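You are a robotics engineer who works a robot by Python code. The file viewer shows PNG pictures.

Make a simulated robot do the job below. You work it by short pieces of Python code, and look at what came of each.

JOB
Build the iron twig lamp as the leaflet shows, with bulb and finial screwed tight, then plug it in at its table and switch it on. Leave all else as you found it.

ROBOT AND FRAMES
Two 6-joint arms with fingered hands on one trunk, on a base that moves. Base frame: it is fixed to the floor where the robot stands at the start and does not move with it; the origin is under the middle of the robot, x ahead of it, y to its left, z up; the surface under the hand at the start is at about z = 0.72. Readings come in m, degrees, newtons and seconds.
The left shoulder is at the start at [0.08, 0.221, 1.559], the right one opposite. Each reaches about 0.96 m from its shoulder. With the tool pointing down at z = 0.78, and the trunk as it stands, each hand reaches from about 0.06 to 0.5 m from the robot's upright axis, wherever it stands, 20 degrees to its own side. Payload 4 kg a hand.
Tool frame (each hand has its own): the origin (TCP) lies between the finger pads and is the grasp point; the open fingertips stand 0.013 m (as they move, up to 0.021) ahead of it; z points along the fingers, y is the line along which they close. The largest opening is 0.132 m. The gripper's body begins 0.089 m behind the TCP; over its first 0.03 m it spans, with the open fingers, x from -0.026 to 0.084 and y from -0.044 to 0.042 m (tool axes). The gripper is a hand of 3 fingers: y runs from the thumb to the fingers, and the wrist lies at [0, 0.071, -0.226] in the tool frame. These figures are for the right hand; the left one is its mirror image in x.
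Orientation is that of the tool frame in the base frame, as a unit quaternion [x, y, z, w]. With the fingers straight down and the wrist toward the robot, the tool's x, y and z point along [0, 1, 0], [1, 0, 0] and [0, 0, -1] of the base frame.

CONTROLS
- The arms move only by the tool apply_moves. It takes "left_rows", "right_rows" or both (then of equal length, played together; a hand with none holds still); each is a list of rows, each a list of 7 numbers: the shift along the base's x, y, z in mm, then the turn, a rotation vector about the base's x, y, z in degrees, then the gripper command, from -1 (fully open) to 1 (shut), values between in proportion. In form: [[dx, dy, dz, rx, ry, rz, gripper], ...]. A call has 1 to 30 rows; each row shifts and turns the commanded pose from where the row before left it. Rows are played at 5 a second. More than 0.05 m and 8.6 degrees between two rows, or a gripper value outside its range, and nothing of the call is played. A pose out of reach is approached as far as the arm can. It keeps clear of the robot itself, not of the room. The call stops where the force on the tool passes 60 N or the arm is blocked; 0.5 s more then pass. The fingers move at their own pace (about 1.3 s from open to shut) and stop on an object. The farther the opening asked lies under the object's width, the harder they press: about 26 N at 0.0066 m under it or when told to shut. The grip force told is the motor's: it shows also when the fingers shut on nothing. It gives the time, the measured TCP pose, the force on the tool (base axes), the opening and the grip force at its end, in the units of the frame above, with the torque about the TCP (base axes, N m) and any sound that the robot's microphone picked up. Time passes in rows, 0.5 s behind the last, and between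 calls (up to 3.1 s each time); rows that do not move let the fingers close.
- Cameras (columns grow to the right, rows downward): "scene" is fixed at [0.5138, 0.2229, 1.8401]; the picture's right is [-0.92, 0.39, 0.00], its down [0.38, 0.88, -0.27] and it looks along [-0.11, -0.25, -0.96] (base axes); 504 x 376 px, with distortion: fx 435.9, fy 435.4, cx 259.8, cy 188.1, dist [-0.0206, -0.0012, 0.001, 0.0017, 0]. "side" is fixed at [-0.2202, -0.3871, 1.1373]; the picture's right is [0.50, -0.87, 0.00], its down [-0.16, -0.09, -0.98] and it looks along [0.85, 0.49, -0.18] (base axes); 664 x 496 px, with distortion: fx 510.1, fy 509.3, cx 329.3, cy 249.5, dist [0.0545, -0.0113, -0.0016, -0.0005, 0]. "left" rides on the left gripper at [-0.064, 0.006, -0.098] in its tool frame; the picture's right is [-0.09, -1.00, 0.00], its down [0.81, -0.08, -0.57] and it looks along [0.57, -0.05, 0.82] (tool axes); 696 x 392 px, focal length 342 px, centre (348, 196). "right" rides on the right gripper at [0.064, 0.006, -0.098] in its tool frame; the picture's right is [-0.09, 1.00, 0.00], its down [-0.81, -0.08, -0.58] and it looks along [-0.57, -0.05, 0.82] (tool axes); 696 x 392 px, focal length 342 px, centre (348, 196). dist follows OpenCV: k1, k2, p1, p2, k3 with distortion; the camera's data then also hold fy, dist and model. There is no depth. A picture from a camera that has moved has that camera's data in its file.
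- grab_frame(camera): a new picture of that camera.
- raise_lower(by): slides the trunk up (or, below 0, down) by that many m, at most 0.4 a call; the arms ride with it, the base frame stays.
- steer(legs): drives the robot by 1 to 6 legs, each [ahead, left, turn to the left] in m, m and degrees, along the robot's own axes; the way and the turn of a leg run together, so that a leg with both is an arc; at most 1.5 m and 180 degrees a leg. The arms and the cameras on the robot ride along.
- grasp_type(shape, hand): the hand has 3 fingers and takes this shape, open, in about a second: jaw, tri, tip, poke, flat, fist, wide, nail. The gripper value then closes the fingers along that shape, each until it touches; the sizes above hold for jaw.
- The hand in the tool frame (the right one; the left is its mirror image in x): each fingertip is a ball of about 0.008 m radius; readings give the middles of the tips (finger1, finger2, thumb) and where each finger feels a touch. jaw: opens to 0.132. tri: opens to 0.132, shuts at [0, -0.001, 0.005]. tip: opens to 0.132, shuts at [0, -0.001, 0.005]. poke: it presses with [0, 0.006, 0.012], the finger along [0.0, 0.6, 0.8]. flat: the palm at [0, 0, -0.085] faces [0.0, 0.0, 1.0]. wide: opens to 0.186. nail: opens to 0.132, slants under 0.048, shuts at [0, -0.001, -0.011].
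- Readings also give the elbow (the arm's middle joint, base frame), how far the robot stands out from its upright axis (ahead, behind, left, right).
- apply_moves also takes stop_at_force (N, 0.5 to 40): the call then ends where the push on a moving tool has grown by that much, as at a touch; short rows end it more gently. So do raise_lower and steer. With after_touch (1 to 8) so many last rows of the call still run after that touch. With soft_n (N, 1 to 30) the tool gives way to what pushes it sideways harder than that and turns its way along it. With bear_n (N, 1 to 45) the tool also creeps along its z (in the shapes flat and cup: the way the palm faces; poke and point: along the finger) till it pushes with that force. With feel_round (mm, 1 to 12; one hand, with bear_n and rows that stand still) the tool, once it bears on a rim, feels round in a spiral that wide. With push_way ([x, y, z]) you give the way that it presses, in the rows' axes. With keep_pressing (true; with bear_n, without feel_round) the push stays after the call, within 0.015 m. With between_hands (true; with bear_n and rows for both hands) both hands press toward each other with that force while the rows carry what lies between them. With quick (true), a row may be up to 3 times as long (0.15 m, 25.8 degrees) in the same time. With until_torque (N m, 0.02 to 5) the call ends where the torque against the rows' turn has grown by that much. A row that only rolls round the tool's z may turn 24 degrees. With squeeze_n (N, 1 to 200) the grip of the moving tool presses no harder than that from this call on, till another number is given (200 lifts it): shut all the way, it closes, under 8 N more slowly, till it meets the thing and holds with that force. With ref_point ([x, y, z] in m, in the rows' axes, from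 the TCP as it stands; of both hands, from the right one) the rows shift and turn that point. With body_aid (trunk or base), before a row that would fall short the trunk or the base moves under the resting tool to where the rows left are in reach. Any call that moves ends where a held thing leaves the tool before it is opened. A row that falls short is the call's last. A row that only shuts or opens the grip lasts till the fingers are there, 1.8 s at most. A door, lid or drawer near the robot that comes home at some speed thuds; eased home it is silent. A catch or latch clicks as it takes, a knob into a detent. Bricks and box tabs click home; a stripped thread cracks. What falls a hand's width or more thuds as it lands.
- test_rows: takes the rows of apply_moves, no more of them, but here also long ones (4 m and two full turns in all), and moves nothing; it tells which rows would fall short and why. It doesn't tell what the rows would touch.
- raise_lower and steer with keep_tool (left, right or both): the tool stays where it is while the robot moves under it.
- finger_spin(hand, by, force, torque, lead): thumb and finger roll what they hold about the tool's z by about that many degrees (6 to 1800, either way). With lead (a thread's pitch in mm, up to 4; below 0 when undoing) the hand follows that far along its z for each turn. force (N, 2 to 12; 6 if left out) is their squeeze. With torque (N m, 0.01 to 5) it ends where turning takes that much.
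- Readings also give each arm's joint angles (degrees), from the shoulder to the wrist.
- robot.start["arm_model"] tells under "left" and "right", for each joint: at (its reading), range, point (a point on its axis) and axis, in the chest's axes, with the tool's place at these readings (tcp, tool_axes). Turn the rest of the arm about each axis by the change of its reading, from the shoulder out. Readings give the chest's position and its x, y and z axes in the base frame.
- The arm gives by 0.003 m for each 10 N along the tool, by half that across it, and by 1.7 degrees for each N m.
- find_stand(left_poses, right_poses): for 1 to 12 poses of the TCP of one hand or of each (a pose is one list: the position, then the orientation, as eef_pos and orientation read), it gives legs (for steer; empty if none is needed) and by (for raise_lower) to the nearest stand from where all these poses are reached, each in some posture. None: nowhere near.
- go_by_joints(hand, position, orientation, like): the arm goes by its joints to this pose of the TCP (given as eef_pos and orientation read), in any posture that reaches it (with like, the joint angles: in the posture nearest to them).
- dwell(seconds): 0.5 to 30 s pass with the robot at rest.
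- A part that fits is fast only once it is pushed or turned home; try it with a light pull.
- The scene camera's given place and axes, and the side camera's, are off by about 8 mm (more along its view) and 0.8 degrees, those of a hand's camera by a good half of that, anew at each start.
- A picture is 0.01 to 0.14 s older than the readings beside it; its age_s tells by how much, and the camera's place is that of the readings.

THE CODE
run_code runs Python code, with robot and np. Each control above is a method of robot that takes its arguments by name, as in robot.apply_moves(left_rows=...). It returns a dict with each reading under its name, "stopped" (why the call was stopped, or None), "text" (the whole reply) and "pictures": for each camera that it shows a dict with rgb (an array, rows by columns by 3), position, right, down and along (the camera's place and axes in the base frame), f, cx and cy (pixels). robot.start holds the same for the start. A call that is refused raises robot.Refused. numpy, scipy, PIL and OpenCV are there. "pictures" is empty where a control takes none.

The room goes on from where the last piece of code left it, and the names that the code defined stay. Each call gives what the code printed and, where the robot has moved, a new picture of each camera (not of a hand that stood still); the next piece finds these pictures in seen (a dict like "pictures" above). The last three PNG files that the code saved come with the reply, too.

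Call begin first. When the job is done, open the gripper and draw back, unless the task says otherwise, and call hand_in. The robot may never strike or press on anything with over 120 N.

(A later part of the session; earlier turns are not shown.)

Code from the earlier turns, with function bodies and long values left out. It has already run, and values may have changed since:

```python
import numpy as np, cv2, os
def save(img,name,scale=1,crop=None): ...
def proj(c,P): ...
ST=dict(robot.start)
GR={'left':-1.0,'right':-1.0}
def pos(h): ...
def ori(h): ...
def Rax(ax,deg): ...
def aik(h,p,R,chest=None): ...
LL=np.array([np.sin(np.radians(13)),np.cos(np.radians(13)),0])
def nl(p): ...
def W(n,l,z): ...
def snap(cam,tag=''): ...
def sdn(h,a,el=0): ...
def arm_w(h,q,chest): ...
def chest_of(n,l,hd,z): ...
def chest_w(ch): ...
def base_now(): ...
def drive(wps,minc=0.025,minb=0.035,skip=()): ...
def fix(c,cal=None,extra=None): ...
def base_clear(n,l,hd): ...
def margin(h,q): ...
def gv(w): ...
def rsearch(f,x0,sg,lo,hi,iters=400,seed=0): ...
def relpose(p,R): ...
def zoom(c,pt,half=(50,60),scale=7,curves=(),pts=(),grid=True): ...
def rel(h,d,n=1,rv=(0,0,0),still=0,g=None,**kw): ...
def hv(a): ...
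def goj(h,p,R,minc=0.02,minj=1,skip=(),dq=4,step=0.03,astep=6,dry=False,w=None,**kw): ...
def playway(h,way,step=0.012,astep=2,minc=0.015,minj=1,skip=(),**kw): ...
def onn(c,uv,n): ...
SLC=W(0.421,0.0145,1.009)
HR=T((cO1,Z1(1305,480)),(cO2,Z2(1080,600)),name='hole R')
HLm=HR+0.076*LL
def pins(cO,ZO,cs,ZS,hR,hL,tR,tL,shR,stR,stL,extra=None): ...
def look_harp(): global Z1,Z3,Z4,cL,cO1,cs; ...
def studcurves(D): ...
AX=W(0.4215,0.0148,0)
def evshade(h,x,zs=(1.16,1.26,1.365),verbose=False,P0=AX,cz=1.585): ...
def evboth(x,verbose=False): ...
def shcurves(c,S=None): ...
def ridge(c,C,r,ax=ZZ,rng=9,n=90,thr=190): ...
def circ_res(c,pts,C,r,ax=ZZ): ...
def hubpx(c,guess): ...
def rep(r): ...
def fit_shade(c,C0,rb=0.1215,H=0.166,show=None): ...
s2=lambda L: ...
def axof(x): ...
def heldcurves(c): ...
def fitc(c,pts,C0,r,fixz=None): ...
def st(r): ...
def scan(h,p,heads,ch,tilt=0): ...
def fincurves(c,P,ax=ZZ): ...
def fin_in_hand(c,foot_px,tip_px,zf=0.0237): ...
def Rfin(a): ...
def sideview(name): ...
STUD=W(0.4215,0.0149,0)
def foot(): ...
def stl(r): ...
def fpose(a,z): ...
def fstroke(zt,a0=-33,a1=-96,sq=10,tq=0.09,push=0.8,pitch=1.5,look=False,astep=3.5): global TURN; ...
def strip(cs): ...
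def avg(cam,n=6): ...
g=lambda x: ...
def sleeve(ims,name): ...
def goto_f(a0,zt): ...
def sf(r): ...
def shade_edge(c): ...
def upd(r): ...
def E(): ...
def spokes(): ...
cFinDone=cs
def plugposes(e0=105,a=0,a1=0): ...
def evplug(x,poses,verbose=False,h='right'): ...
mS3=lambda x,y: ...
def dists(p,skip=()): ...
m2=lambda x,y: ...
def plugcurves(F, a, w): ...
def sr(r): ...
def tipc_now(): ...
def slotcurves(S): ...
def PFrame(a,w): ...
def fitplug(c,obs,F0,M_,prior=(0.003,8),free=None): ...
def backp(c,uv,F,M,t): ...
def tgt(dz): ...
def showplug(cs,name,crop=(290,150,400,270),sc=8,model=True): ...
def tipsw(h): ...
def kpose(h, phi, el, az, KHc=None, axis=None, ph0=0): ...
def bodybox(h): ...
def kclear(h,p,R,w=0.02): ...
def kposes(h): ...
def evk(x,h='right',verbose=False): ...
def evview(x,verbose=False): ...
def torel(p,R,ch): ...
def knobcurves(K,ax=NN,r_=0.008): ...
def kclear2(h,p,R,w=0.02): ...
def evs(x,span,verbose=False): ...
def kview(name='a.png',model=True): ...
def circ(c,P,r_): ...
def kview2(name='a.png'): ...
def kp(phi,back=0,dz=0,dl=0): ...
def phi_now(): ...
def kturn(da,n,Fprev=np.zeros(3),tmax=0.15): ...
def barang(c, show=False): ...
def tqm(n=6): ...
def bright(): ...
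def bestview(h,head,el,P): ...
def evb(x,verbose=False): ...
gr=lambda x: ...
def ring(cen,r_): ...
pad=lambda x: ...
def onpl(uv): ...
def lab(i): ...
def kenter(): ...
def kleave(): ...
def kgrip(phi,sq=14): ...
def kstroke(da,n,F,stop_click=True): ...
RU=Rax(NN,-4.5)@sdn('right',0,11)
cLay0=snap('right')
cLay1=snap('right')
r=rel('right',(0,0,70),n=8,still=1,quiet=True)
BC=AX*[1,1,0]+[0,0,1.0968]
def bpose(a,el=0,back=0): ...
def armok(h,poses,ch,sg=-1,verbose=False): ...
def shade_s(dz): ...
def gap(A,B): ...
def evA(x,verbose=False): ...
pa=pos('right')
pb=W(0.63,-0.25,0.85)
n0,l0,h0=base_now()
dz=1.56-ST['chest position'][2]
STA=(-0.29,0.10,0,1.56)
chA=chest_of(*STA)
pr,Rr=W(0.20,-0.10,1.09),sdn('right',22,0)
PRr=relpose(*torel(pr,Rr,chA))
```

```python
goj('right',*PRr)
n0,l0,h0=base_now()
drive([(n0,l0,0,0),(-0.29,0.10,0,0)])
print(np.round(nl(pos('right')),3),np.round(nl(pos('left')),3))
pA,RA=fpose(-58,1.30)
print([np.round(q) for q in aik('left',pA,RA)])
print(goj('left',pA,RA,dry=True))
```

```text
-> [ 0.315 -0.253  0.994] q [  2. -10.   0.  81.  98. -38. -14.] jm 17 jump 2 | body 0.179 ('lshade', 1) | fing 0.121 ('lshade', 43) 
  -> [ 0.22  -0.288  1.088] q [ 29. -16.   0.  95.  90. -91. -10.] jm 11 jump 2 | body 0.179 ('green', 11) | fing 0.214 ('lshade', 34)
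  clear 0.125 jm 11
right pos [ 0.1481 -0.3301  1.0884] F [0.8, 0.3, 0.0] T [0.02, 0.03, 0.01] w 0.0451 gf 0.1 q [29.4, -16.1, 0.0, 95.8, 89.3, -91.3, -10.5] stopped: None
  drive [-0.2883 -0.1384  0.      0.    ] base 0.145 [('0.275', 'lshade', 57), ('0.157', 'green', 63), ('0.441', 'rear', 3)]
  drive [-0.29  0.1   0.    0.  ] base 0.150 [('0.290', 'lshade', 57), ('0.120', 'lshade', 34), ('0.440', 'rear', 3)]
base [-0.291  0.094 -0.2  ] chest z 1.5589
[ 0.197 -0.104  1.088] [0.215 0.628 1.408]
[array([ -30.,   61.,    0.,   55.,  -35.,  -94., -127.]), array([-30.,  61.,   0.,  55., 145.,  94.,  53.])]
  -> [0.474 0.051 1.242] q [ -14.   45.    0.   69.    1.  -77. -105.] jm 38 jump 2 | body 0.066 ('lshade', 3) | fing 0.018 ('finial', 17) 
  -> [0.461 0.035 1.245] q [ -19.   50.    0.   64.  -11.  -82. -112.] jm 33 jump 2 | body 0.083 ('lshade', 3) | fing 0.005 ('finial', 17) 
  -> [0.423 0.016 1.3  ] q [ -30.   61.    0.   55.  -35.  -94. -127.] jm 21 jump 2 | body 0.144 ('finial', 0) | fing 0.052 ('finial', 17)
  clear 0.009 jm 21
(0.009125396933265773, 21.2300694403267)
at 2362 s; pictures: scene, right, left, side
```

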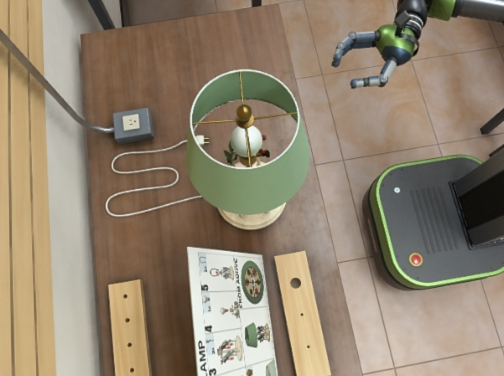

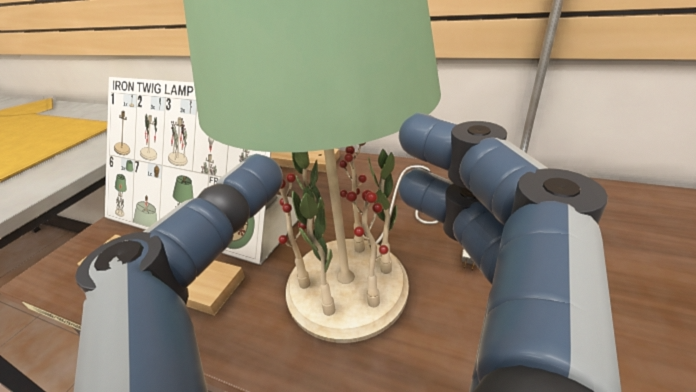

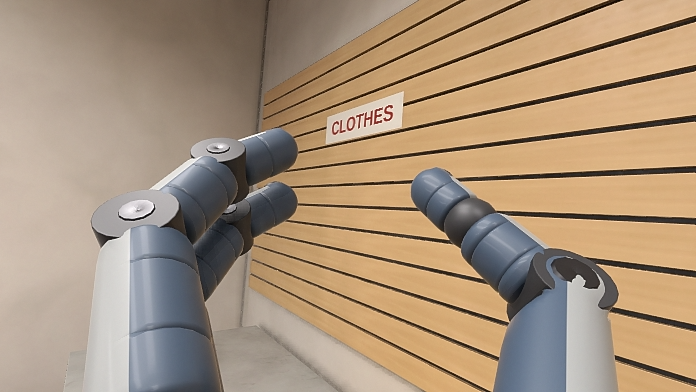

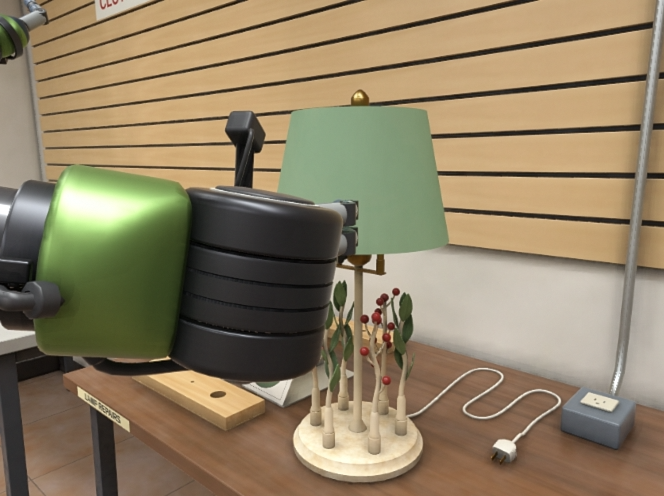

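```python
GR['left']=gv(0.044)
pm=W(0.38,0.33,1.33)
print(goj('left',pm,RA,dry=True))
goj('left',pm,RA,minc=0.05)
playway('left',[(pA,RA)],step=0.015,minc=0.03)
GR['right']=gv(0.07)
pO,RO=W(0.275,-0.01,0.975),sdn('right',10,-12)
print([np.round(q) for q in aik('right',pO,RO)])
playway('right',[(W(0.21,-0.06,1.0),sdn('right',15,-8)),(pO,RO)],step=0.012,minc=0.02)
```

```text
-> [0.401 0.28  1.356] q [  16.   21.    0.  105.   40.  -67. -101.] jm 41 jump 2 | body 0.261 ('lshade', 3) | fing 0.218 ('lshade', 17) 
  -> [0.414 0.272 1.305] q [  10.   28.    0.  102.   21.  -79. -119.] jm 36 jump 2 | body 0.270 ('lshade', 3) | fing 0.174 ('lshade', 17) 
  -> [0.38 0.33 1.33] q [  -3.   44.    0.   96.  -22. -105. -158.] jm 10 jump 2 | body 0.296 ('lshade', 0) | fing 0.227 ('lshade', 0)
  clear 0.178 jm 10
(0.17759325077476545, 10.386946569812508)
  -> [0.401 0.28  1.356] q [  16.   21.    0.  105.   40.  -67. -101.] jm 41 jump 2 | body 0.261 ('lshade', 3) | fing 0.218 ('lshade', 17) 
  -> [0.414 0.272 1.305] q [  10.   28.    0.  102.   21.  -79. -119.] jm 36 jump 2 | body 0.270 ('lshade', 3) | fing 0.174 ('lshade', 17) 
  -> [0.38 0.33 1.33] q [  -3.   44.    0.   96.  -22. -105. -158.] jm 10 jump 2 | body 0.296 ('lshade', 0) | fing 0.227 ('lshade', 0)
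  clear 0.178 jm 10
left pos [0.4436 0.2341 1.3293] F [-0.3, -0.4, -0.2] T [0.02, 0.0, -0.04] w 0.0444 gf 0.1 q [-2.6, 43.4, 0.0, 98.0, -22.7, -105.4, -158.4] stopped: None
-> [0.423 0.016 1.3  ] q [ -30.   60.    0.   56.  -35.  -94. -127.] jm 10 jump 3 | body 0.150 ('finial', 0) | fing 0.058 ('finial', 0)
  clear 0.062 jm 10
left pos [ 0.4162 -0.0786  1.302 ] F [0.0, 0.8, 0.1] T [0.01, 0.02, 0.02] w 0.0444 gf 0.0 q [-30.2, 59.5, 0.0, 58.3, -34.9, -95.5, -127.9] stopped: None
[array([ -2.,   3.,   0.,  44., 127., -68., -61.]), array([ -2.,   3.,   0.,  44., -53.,  68., 119.])]
  -> [ 0.275 -0.01   0.975] q [ -2.   3.   0.  44. 127. -68. -61.] jm 18 jump 5 | body 0.118 ('lshade', 3) | fing 0.042 ('lshade', 0)
  clear 0.046 jm 11
right pos [ 0.2665 -0.0702  0.9753] F [0.1, -0.5, 0.1] T [0.01, -0.01, 0.04] w 0.0699 gf 0.0 q [-2.2, 2.3, 0.0, 45.7, 126.7, -67.8, -60.8] stopped: None
at 2386 s; pictures: scene, right, left, side
```

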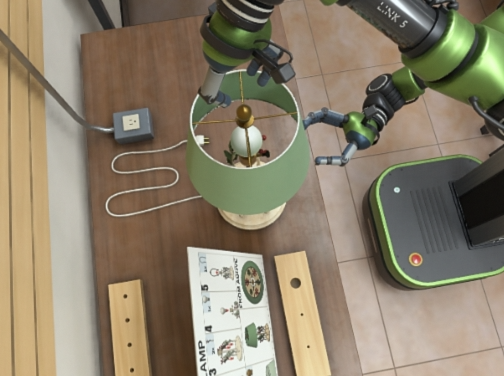

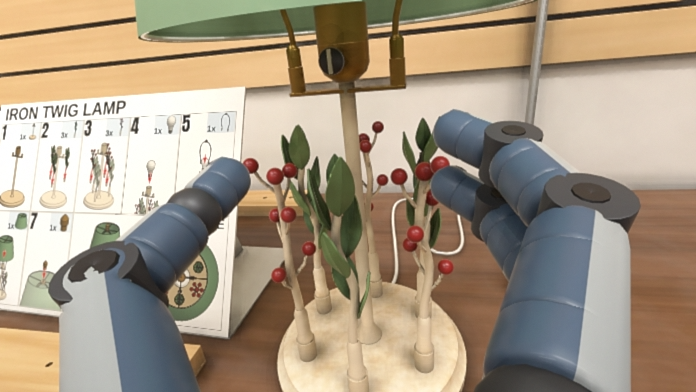

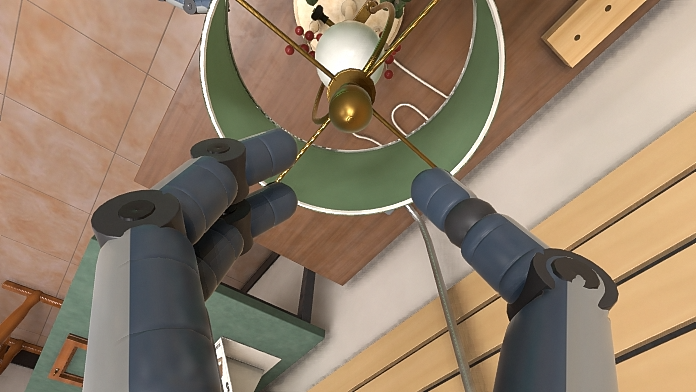

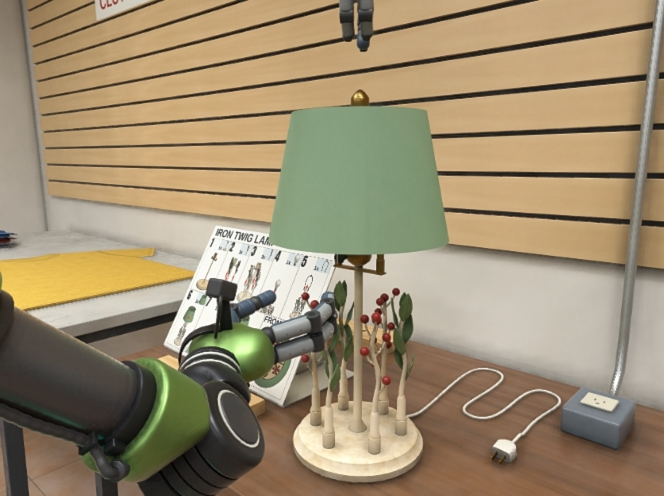

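```python
GR['left']=gv(0.036)
p1,R1=fpose(-58,1.245)
playway('left',[(p1,R1)],step=0.008,minc=-0.02,skip=('finial',),stop_at_force=2.5)
goto_f(-58,1.245)
cs_=snap('side');cl=snap('left')
tp=[pos('left')+ori('left')@np.array(t) for t in ST['left_fingertips']]
axl=np.array([STUD+[0,0,1.19],STUD+[0,0,1.235]])
a,_=zoom(cs_,STUD+[0,0,1.225],(30,30),14,curves=[proj(fix(cs_),axl)]+[circ(cs_,t,0.008) for t in tp]+[proj(fix(cs_),ring(STUD+[0,0,z],0.01)) for z in (1.2133,)])
b,_=zoom(cl,STUD+[0,0,1.215],(70,60),7,curves=[proj(fix(cl),axl),circ(cl,STUD+[0,0,1.2133],0.01)])
save(np.hstack([a,b]),'a.png');print(np.round(nl(pos('left')),4))
```

```text
-> [0.423 0.016 1.245] q [ -30.   57.    0.   54.  -35.  -89. -124.] jm 22 jump 2 | body 0.122 ('lharp', 0) | fing 0.035 ('lshade', 17)
  clear 0.039 jm 22
left pos [ 0.4148 -0.0812  1.2438] F [0.4, 0.4, -0.2] T [0.02, -0.01, 0.0] w 0.0376 gf 0.2 q [-30.4, 55.8, 0.0, 56.0, -34.8, -90.6, -124.3] stopped: None
crop origin 330 63 scale 14
crop origin 283 89 scale 7
[0.423  0.0154 1.2454]
at 2389 s; pictures: scene, left, side, a.png
```

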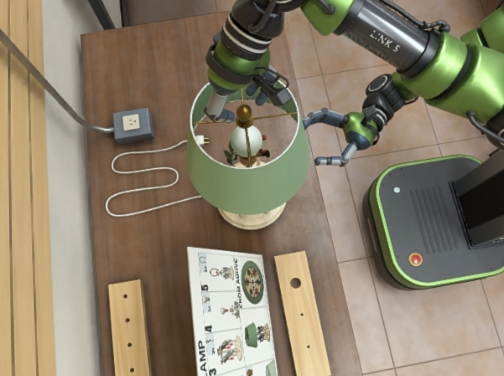

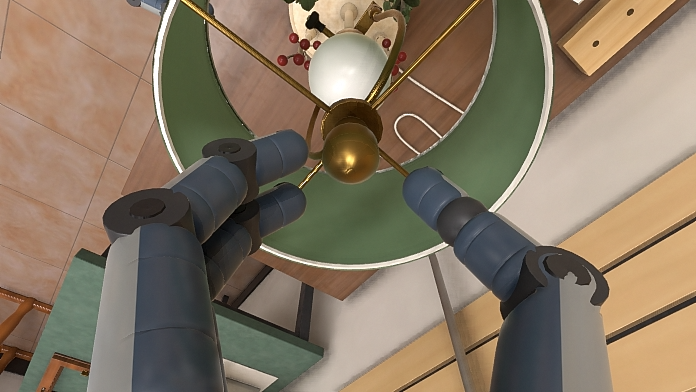

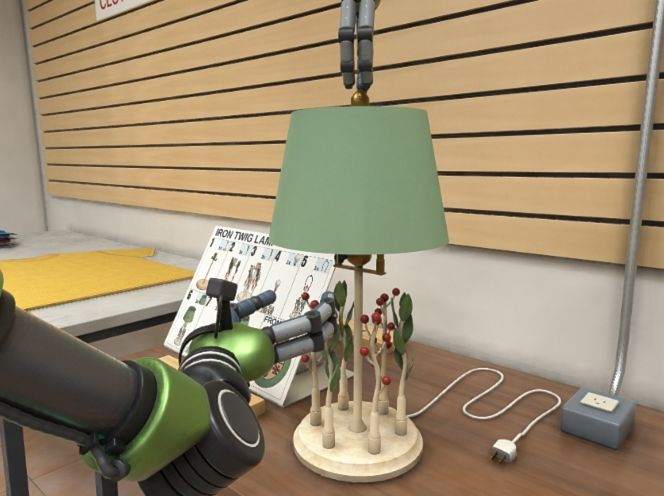

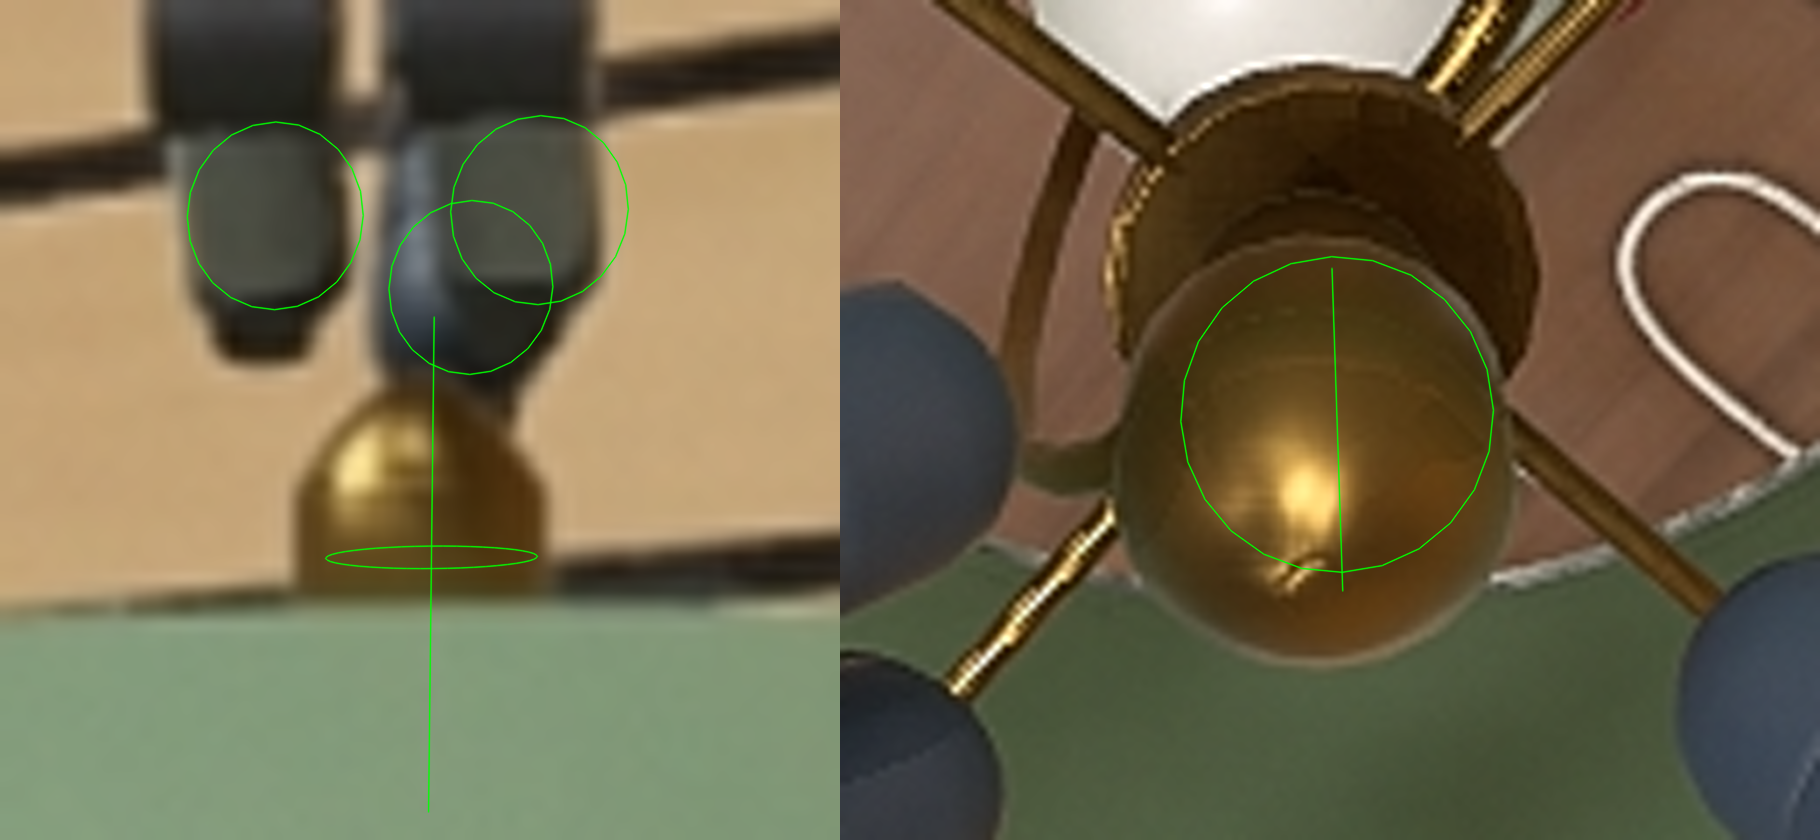

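```python
playway('left',[fpose(-58,1.217)],step=0.005,minc=-0.02,skip=('finial','lshade','lharp'),stop_at_force=2.5)
goto_f(-58,1.2168)
r=rel('left',(0,0,0),still=6,g=1,squeeze_n=8,quiet=True);F=sf(r)
for sq in (14,22):
    sh=np.where(np.abs(F)>0.7,F,0)*0.2
    r=rel('left',sh,still=3,g=1,squeeze_n=sq,quiet=True);F=sf(r)
print(ST['left_fingertips'],ST.get('left_touch'),ST['left_grasp_force']);E()
REF={}
def refshot(key):
    REF[key]=dict(p=pos('left'),R=ori('left'),r=snap('right'),s=snap('side'),l=snap('left'))
    return REF[key]
def showref(keys,name='a.png'):
    rows=[]
    for k in keys:
        d=REF[k] if isinstance(k,(str,int,float)) else k
        a,_=zoom(d['r'],SLC+[0,0,0.012],(85,36),7);b,_=zoom(d['s'],SLC+[0,0,0.008],(30,21),12)
        rows.append(np.hstack([g(a),g(b)]))
    save(np.vstack(rows),name)
refshot('seated');showref(['seated'])
```

```text
-> [0.423 0.016 1.217] q [ -30.   55.    0.   52.  -35.  -87. -122.] jm 27 jump 3 | body 0.169 ('lbulb', 0) | fing 0.076 ('lbulb', 16)
  clear 0.080 jm 27
left pos [ 0.4165 -0.0788  1.2173] F [0.0, 0.5, -1.2] T [0.02, 0.02, -0.02] w 0.0376 gf 0.0 q [-30.2, 54.1, 0.0, 54.6, -34.8, -88.0, -122.7] stopped: None
tcp [0.4227 0.0166 1.2146] F nl [0.52 0.6  0.01] T [0. 0. 0.] w 0.0182 None None
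   ** heard pop at 2397.8
tcp [0.4228 0.0155 1.2143] F nl [ 0.51  0.59 -0.19] T [-0.01 -0.02  0.  ] w 0.0179 None pop
tcp [0.4227 0.0156 1.2143] F nl [0.02 0.25 0.07] T [0.   0.04 0.01] w 0.0149 None None
[[-0.012, 0.014, 0.0047], [0.0113, 0.0128, 0.0042], [-0.0005, -0.0105, 0.0021]] [[-0.0078, 0.0101, 0.0037], [0.0075, 0.0105, 0.0022], [0.0004, -0.0063, -0.0033]] 18.3
   edge 247.12
crop origin 258 4 scale 7
crop origin 328 226 scale 12
at 2399 s; pictures: scene, left, side, a.png
```

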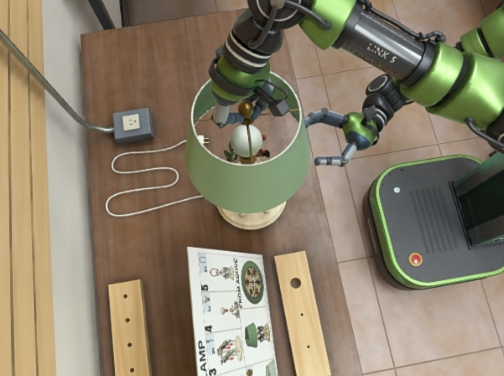

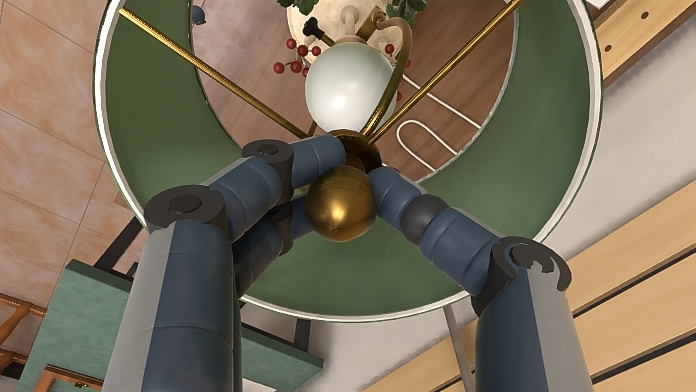

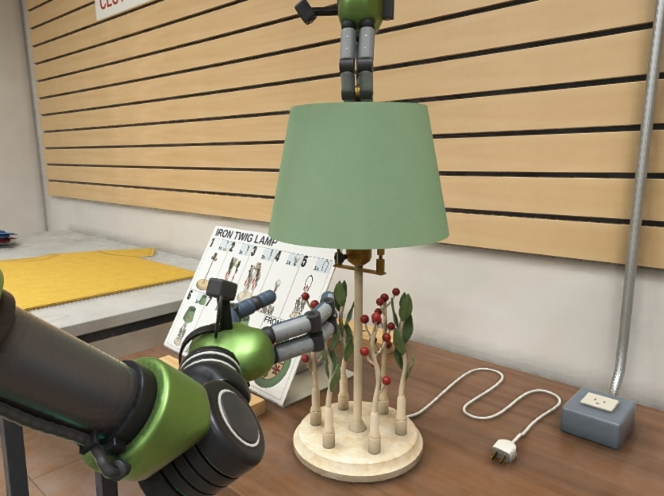

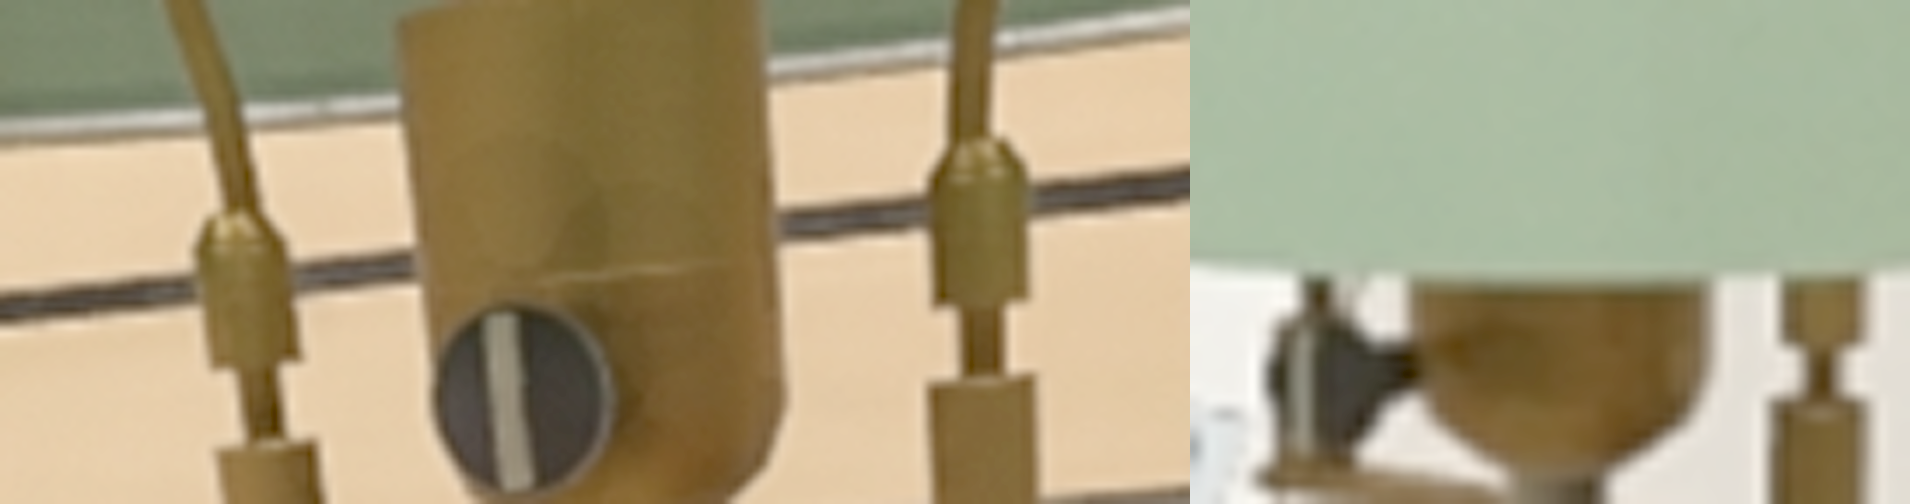

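```python
r=upd(robot.dwell(seconds=2));sf(r);E();print(ST['left_fingertips'],ST['left_grasp_force'])
refshot('a0')
r=rel('left',(0,0,5),n=4,still=2,quiet=True);sf(r);refshot('a5')
r=rel('left',(0,0,6),n=4,still=3,quiet=True);sf(r);refshot('a11')
showref(['a0','a5','a11'])
```

```text
tcp [0.4225 0.0155 1.2143] F nl [-0.58 -0.09 -0.08] T [-0.06  0.16  0.04] w 0.0125 None None
   edge 247.05
[[-0.0115, 0.0121, 0.0038], [0.0119, 0.0122, 0.0037], [-0.0005, -0.0105, 0.0021]] 22.5
tcp [0.4224 0.017  1.2198] F nl [-0.78 -0.14 -2.62] T [-0.05  0.16  0.01] w 0.0124 None None
tcp [0.4232 0.015  1.2265] F nl [-0.21  0.12 -2.29] T [ 0.04 -0.01  0.03] w 0.0113 None None
crop origin 258 4 scale 7
crop origin 328 226 scale 12
crop origin 258 4 scale 7
crop origin 328 226 scale 12
crop origin 258 4 scale 7
crop origin 328 226 scale 12
at 2405 s; pictures: scene, left, side, a.png
```

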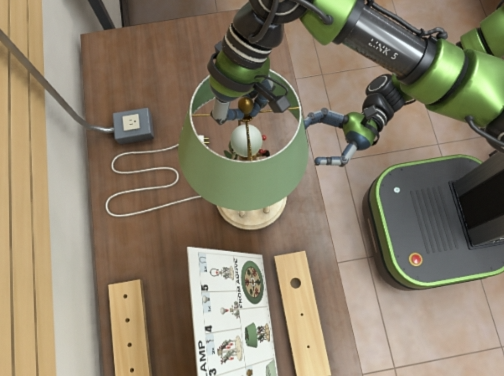

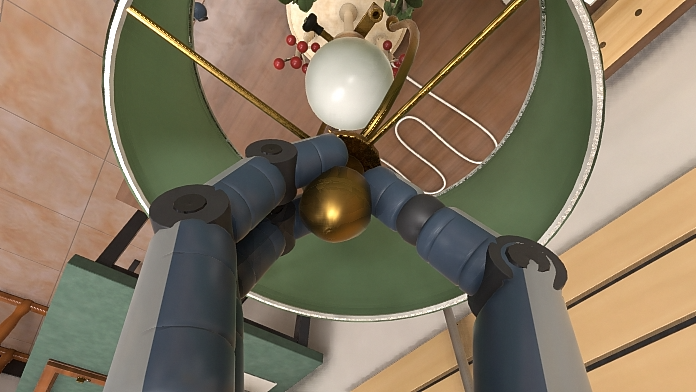

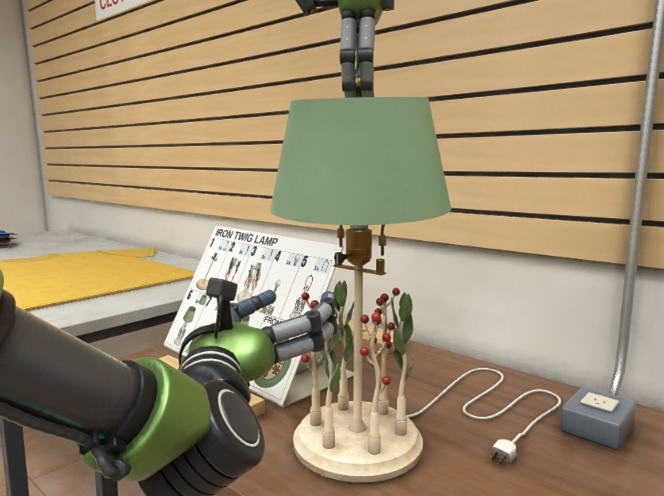

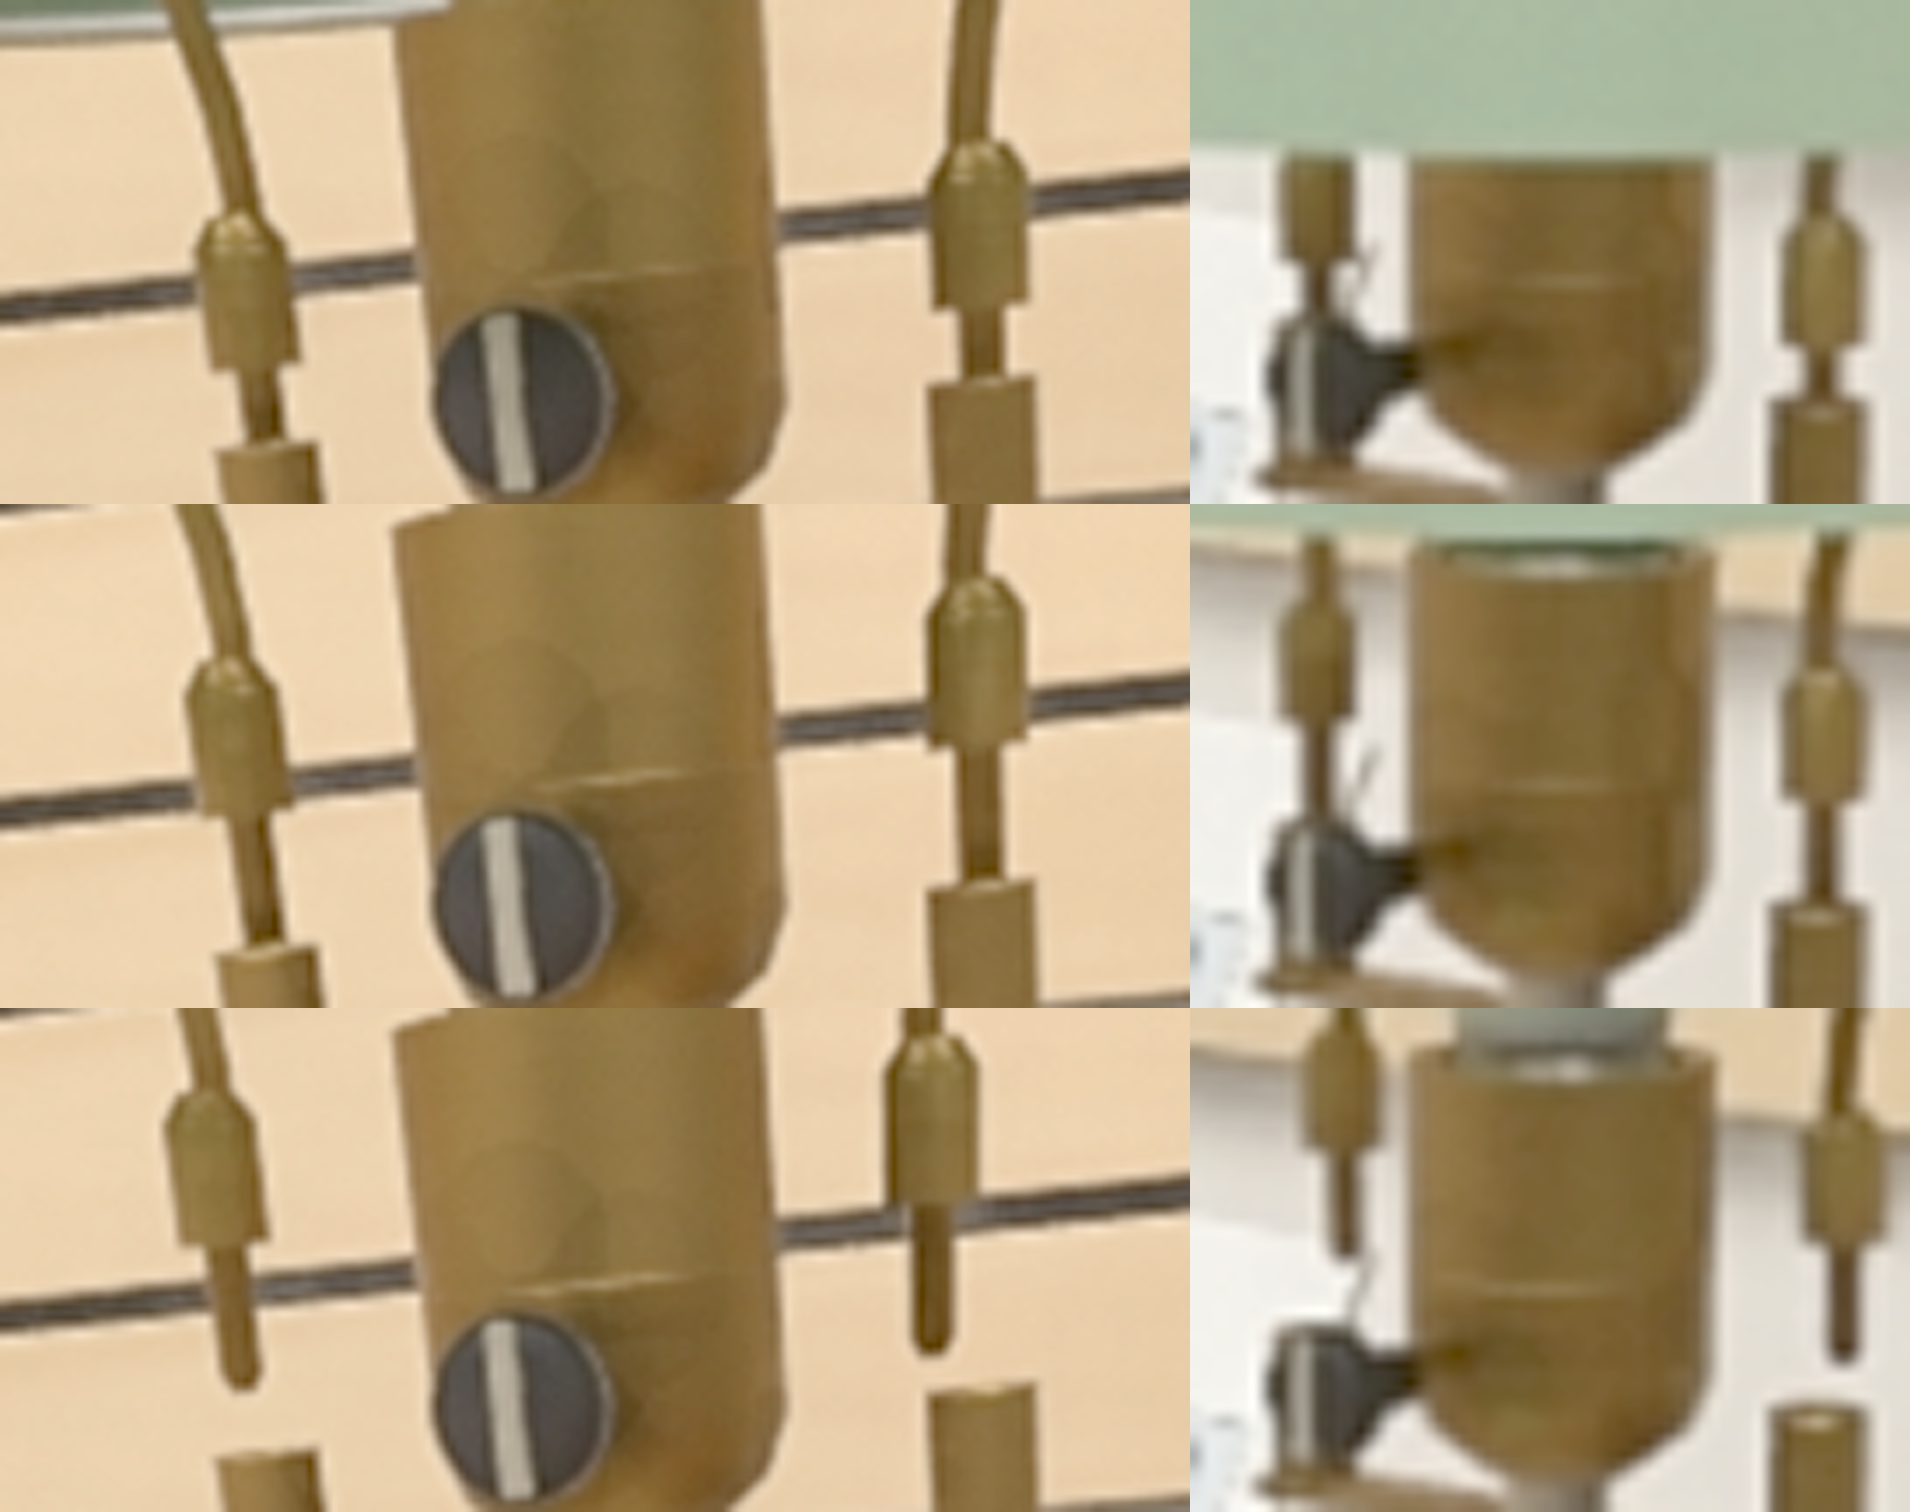

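```python
def shade_h(c=None):
    c=snap('side') if c is None else c
    a=c['rgb'][:,396:404].astype(float).mean(1);gm=(a[:,1]-a[:,0]>12)&(a[:,1]-a[:,2]>12)
    ys=np.where(gm[:300])[0];return (int(ys.min()),int(ys.max()),int(ys.max()-ys.min()))
print('nominal',shade_h(cFinDone),'now',shade_h())
r=rel('left',(0,0,0),still=2,g=1,squeeze_n=6,quiet=True);sf(r);print(shade_h(),ST['left_grasp_force'])
r=rel('left',(0,0,0),still=3,g=1,quiet=True);sf(r);print(shade_h(),ST['left_grasp_force'],ST['left_fingertips'],ST.get('left_touch'))
```

```text
nominal (108, 251, 143) now (98, 221, 123)
tcp [0.4232 0.0151 1.2264] F nl [-0.04  0.2  -2.83] T [-0.01 -0.01 -0.03] w 0.0113 None None
(97, 220, 123) 6.7
tcp [0.4232 0.0151 1.2264] F nl [ 0.01  0.15 -2.3 ] T [-0.01 -0.04 -0.04] w 0.0088 None None
(98, 223, 125) 6.0 [[-0.0124, 0.0121, 0.0046], [0.0115, 0.0118, 0.0057], [-0.0009, -0.0118, 0.003]] [[-0.009, 0.0103, 0.0043], [0.0087, 0.0116, 0.0078], [-0.0002, -0.0067, -0.0011]]
at 2407 s; pictures: scene, side
```

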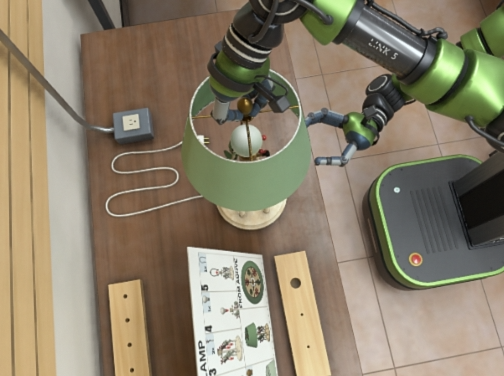

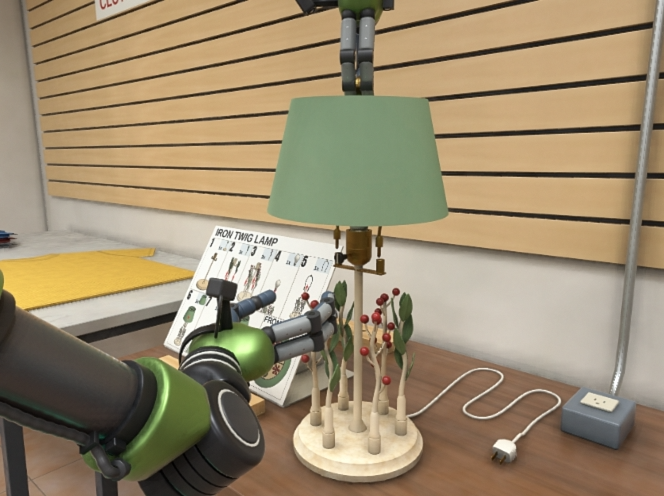

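```python
for i in range(3):
    r=upd(robot.dwell(seconds=1.0));F=sf(r);print(shade_h(),ST['left_grasp_force'],ST['left_fingertips'],ST.get('left_touch'))
cl=snap('left');save(g(cl['rgb']),'b.png',scale=6,crop=(240,100,460,270))
refshot('b');showref(['b'])
```

```text
tcp [0.4232 0.0151 1.2264] F nl [-0.06  0.01 -2.64] T [-0.03  0.02 -0.01] w 0.0088 None None
(98, 225, 127) 6.0 [[-0.0124, 0.0121, 0.0046], [0.0115, 0.0118, 0.0057], [-0.0009, -0.0118, 0.003]] [[-0.0094, 0.0104, 0.0048], [0.0075, 0.011, 0.0098], [0.0007, -0.0063, -0.0008]]
tcp [0.4232 0.0151 1.2264] F nl [ 0.31  0.02 -2.49] T [ 0.    0.03 -0.01] w 0.0088 None None
(98, 225, 127) 5.5 [[-0.0124, 0.0121, 0.0046], [0.0115, 0.0118, 0.0057], [-0.0009, -0.0118, 0.003]] [[-0.0088, 0.0105, 0.005], [0.006, 0.0112, 0.0093], [0.0005, -0.0056, 0.0]]
tcp [0.4232 0.0151 1.2264] F nl [-0.03 -0.03 -2.69] T [-0.04  0.03 -0.02] w 0.0088 None None
(98, 226, 128) 6.0 [[-0.0124, 0.0121, 0.0046], [0.0115, 0.0118, 0.0057], [-0.0009, -0.0118, 0.003]] [[-0.0087, 0.0117, 0.005], [0.0063, 0.0114, 0.0099], [0.0, -0.0059, -0.001]]
crop origin 258 4 scale 7
crop origin 328 226 scale 12
at 2410 s; pictures: scene, side, b.png, a.png
```

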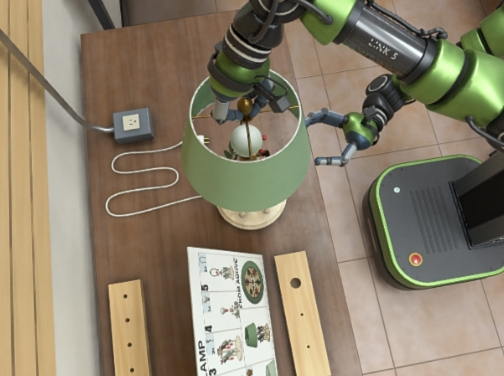

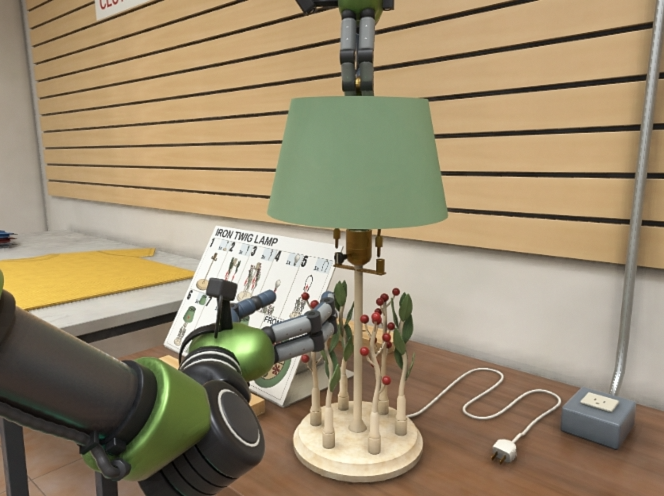

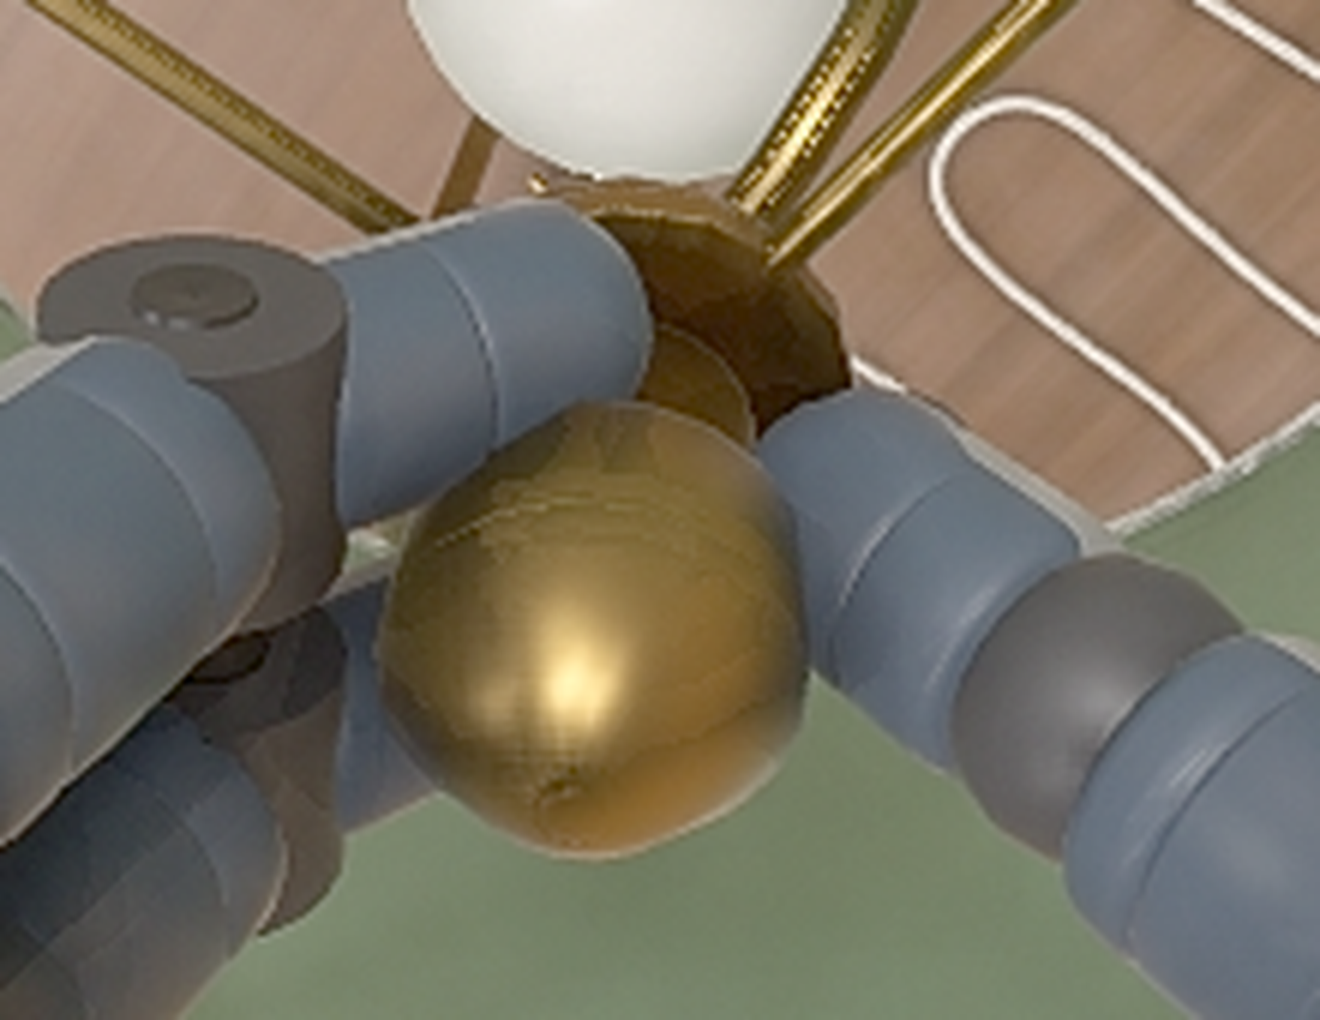

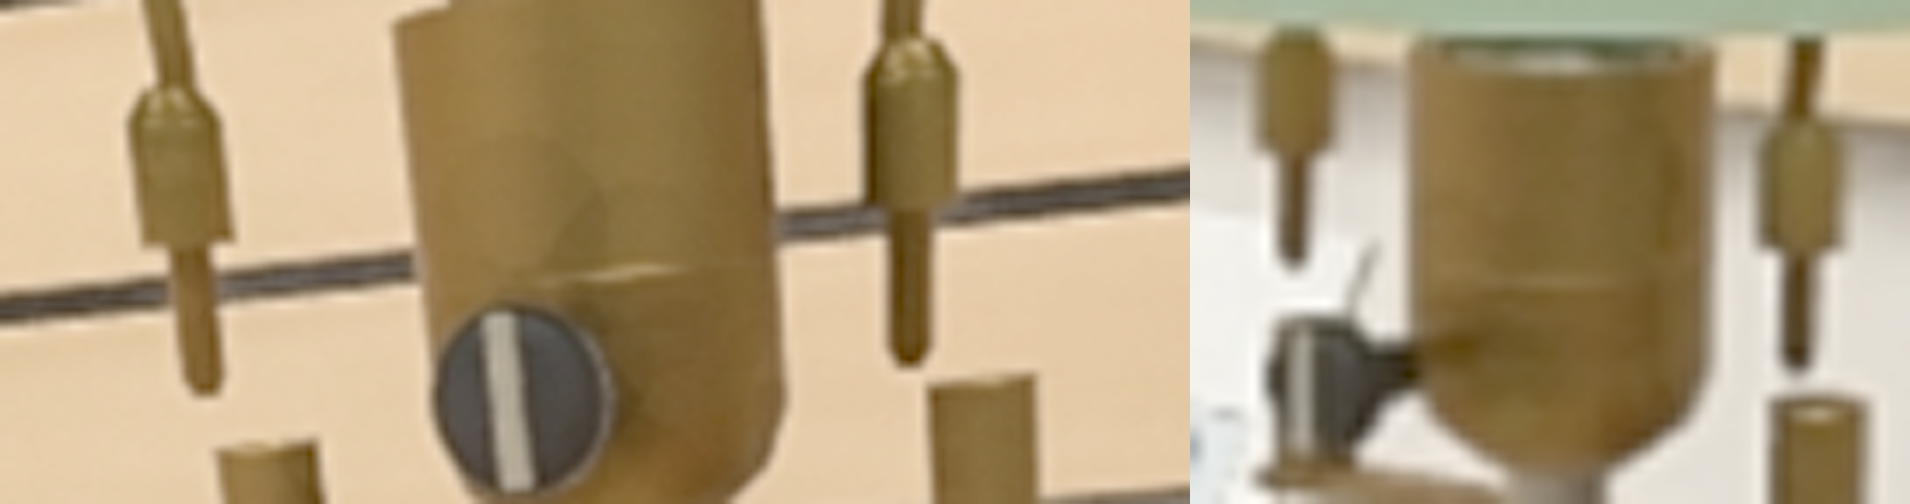

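```python
r=rel('left',(0,0,8),n=4,quiet=True);sf(r)
r=rel('left',(0,0,0),still=3,g=gv(0.013),quiet=True);sf(r);print(shade_h(),ST['left_grasp_force'],ST['left_fingertips'],ST.get('left_touch'))
for i in range(2):
    r=upd(robot.dwell(seconds=1.0));F=sf(r);print(shade_h(),ST['left_grasp_force'],ST['left_fingertips'],ST.get('left_touch'))
cl=snap('left');save(g(cl['rgb']),'b.png',scale=5,crop=(240,100,460,270))
refshot('c');showref(['c'])
```

```text
tcp [0.4228 0.0156 1.2327] F nl [ 0.23 -0.56 -2.6 ] T [-0.01 -0.02  0.02] w 0.0088 None None
tcp [0.4231 0.0158 1.2324] F nl [-0.11 -0.1  -2.57] T [ 0.02 -0.01  0.  ] w 0.0144 None None
(89, 233, 144) 0.1 [[-0.0122, 0.0144, 0.0045], [0.0119, 0.0137, 0.0051], [-0.0004, -0.0138, 0.0029]] [[-0.0079, 0.0125, 0.0006], [0.0072, 0.0132, 0.0028], [0.0003, -0.0063, 0.0007]]
tcp [0.4231 0.0158 1.2324] F nl [-0.05  0.13 -2.79] T [-0.02 -0.04  0.01] w 0.0138 None None
(90, 234, 144) 0.2 [[-0.0122, 0.0144, 0.0045], [0.0119, 0.0137, 0.0051], [-0.0004, -0.0138, 0.0029]] [[-0.0085, 0.0117, 0.0005], [0.0079, 0.0134, 0.0023], [0.0002, -0.0071, 0.0002]]
tcp [0.4232 0.0158 1.2325] F nl [ 0.09 -0.03 -2.2 ] T [ 0.05 -0.04  0.01] w 0.0128 None None
(90, 234, 144) 0.0 [[-0.0122, 0.0144, 0.0045], [0.0119, 0.0137, 0.0051], [0.0008, -0.0135, 0.0025]] [[-0.008, 0.0117, 0.001], [0.0091, 0.0119, 0.0036], [-0.0002, -0.0072, -0.0003]]
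crop origin 258 4 scale 7
crop origin 328 226 scale 12
at 2415 s; pictures: scene, left, side, b.png, a.png
```

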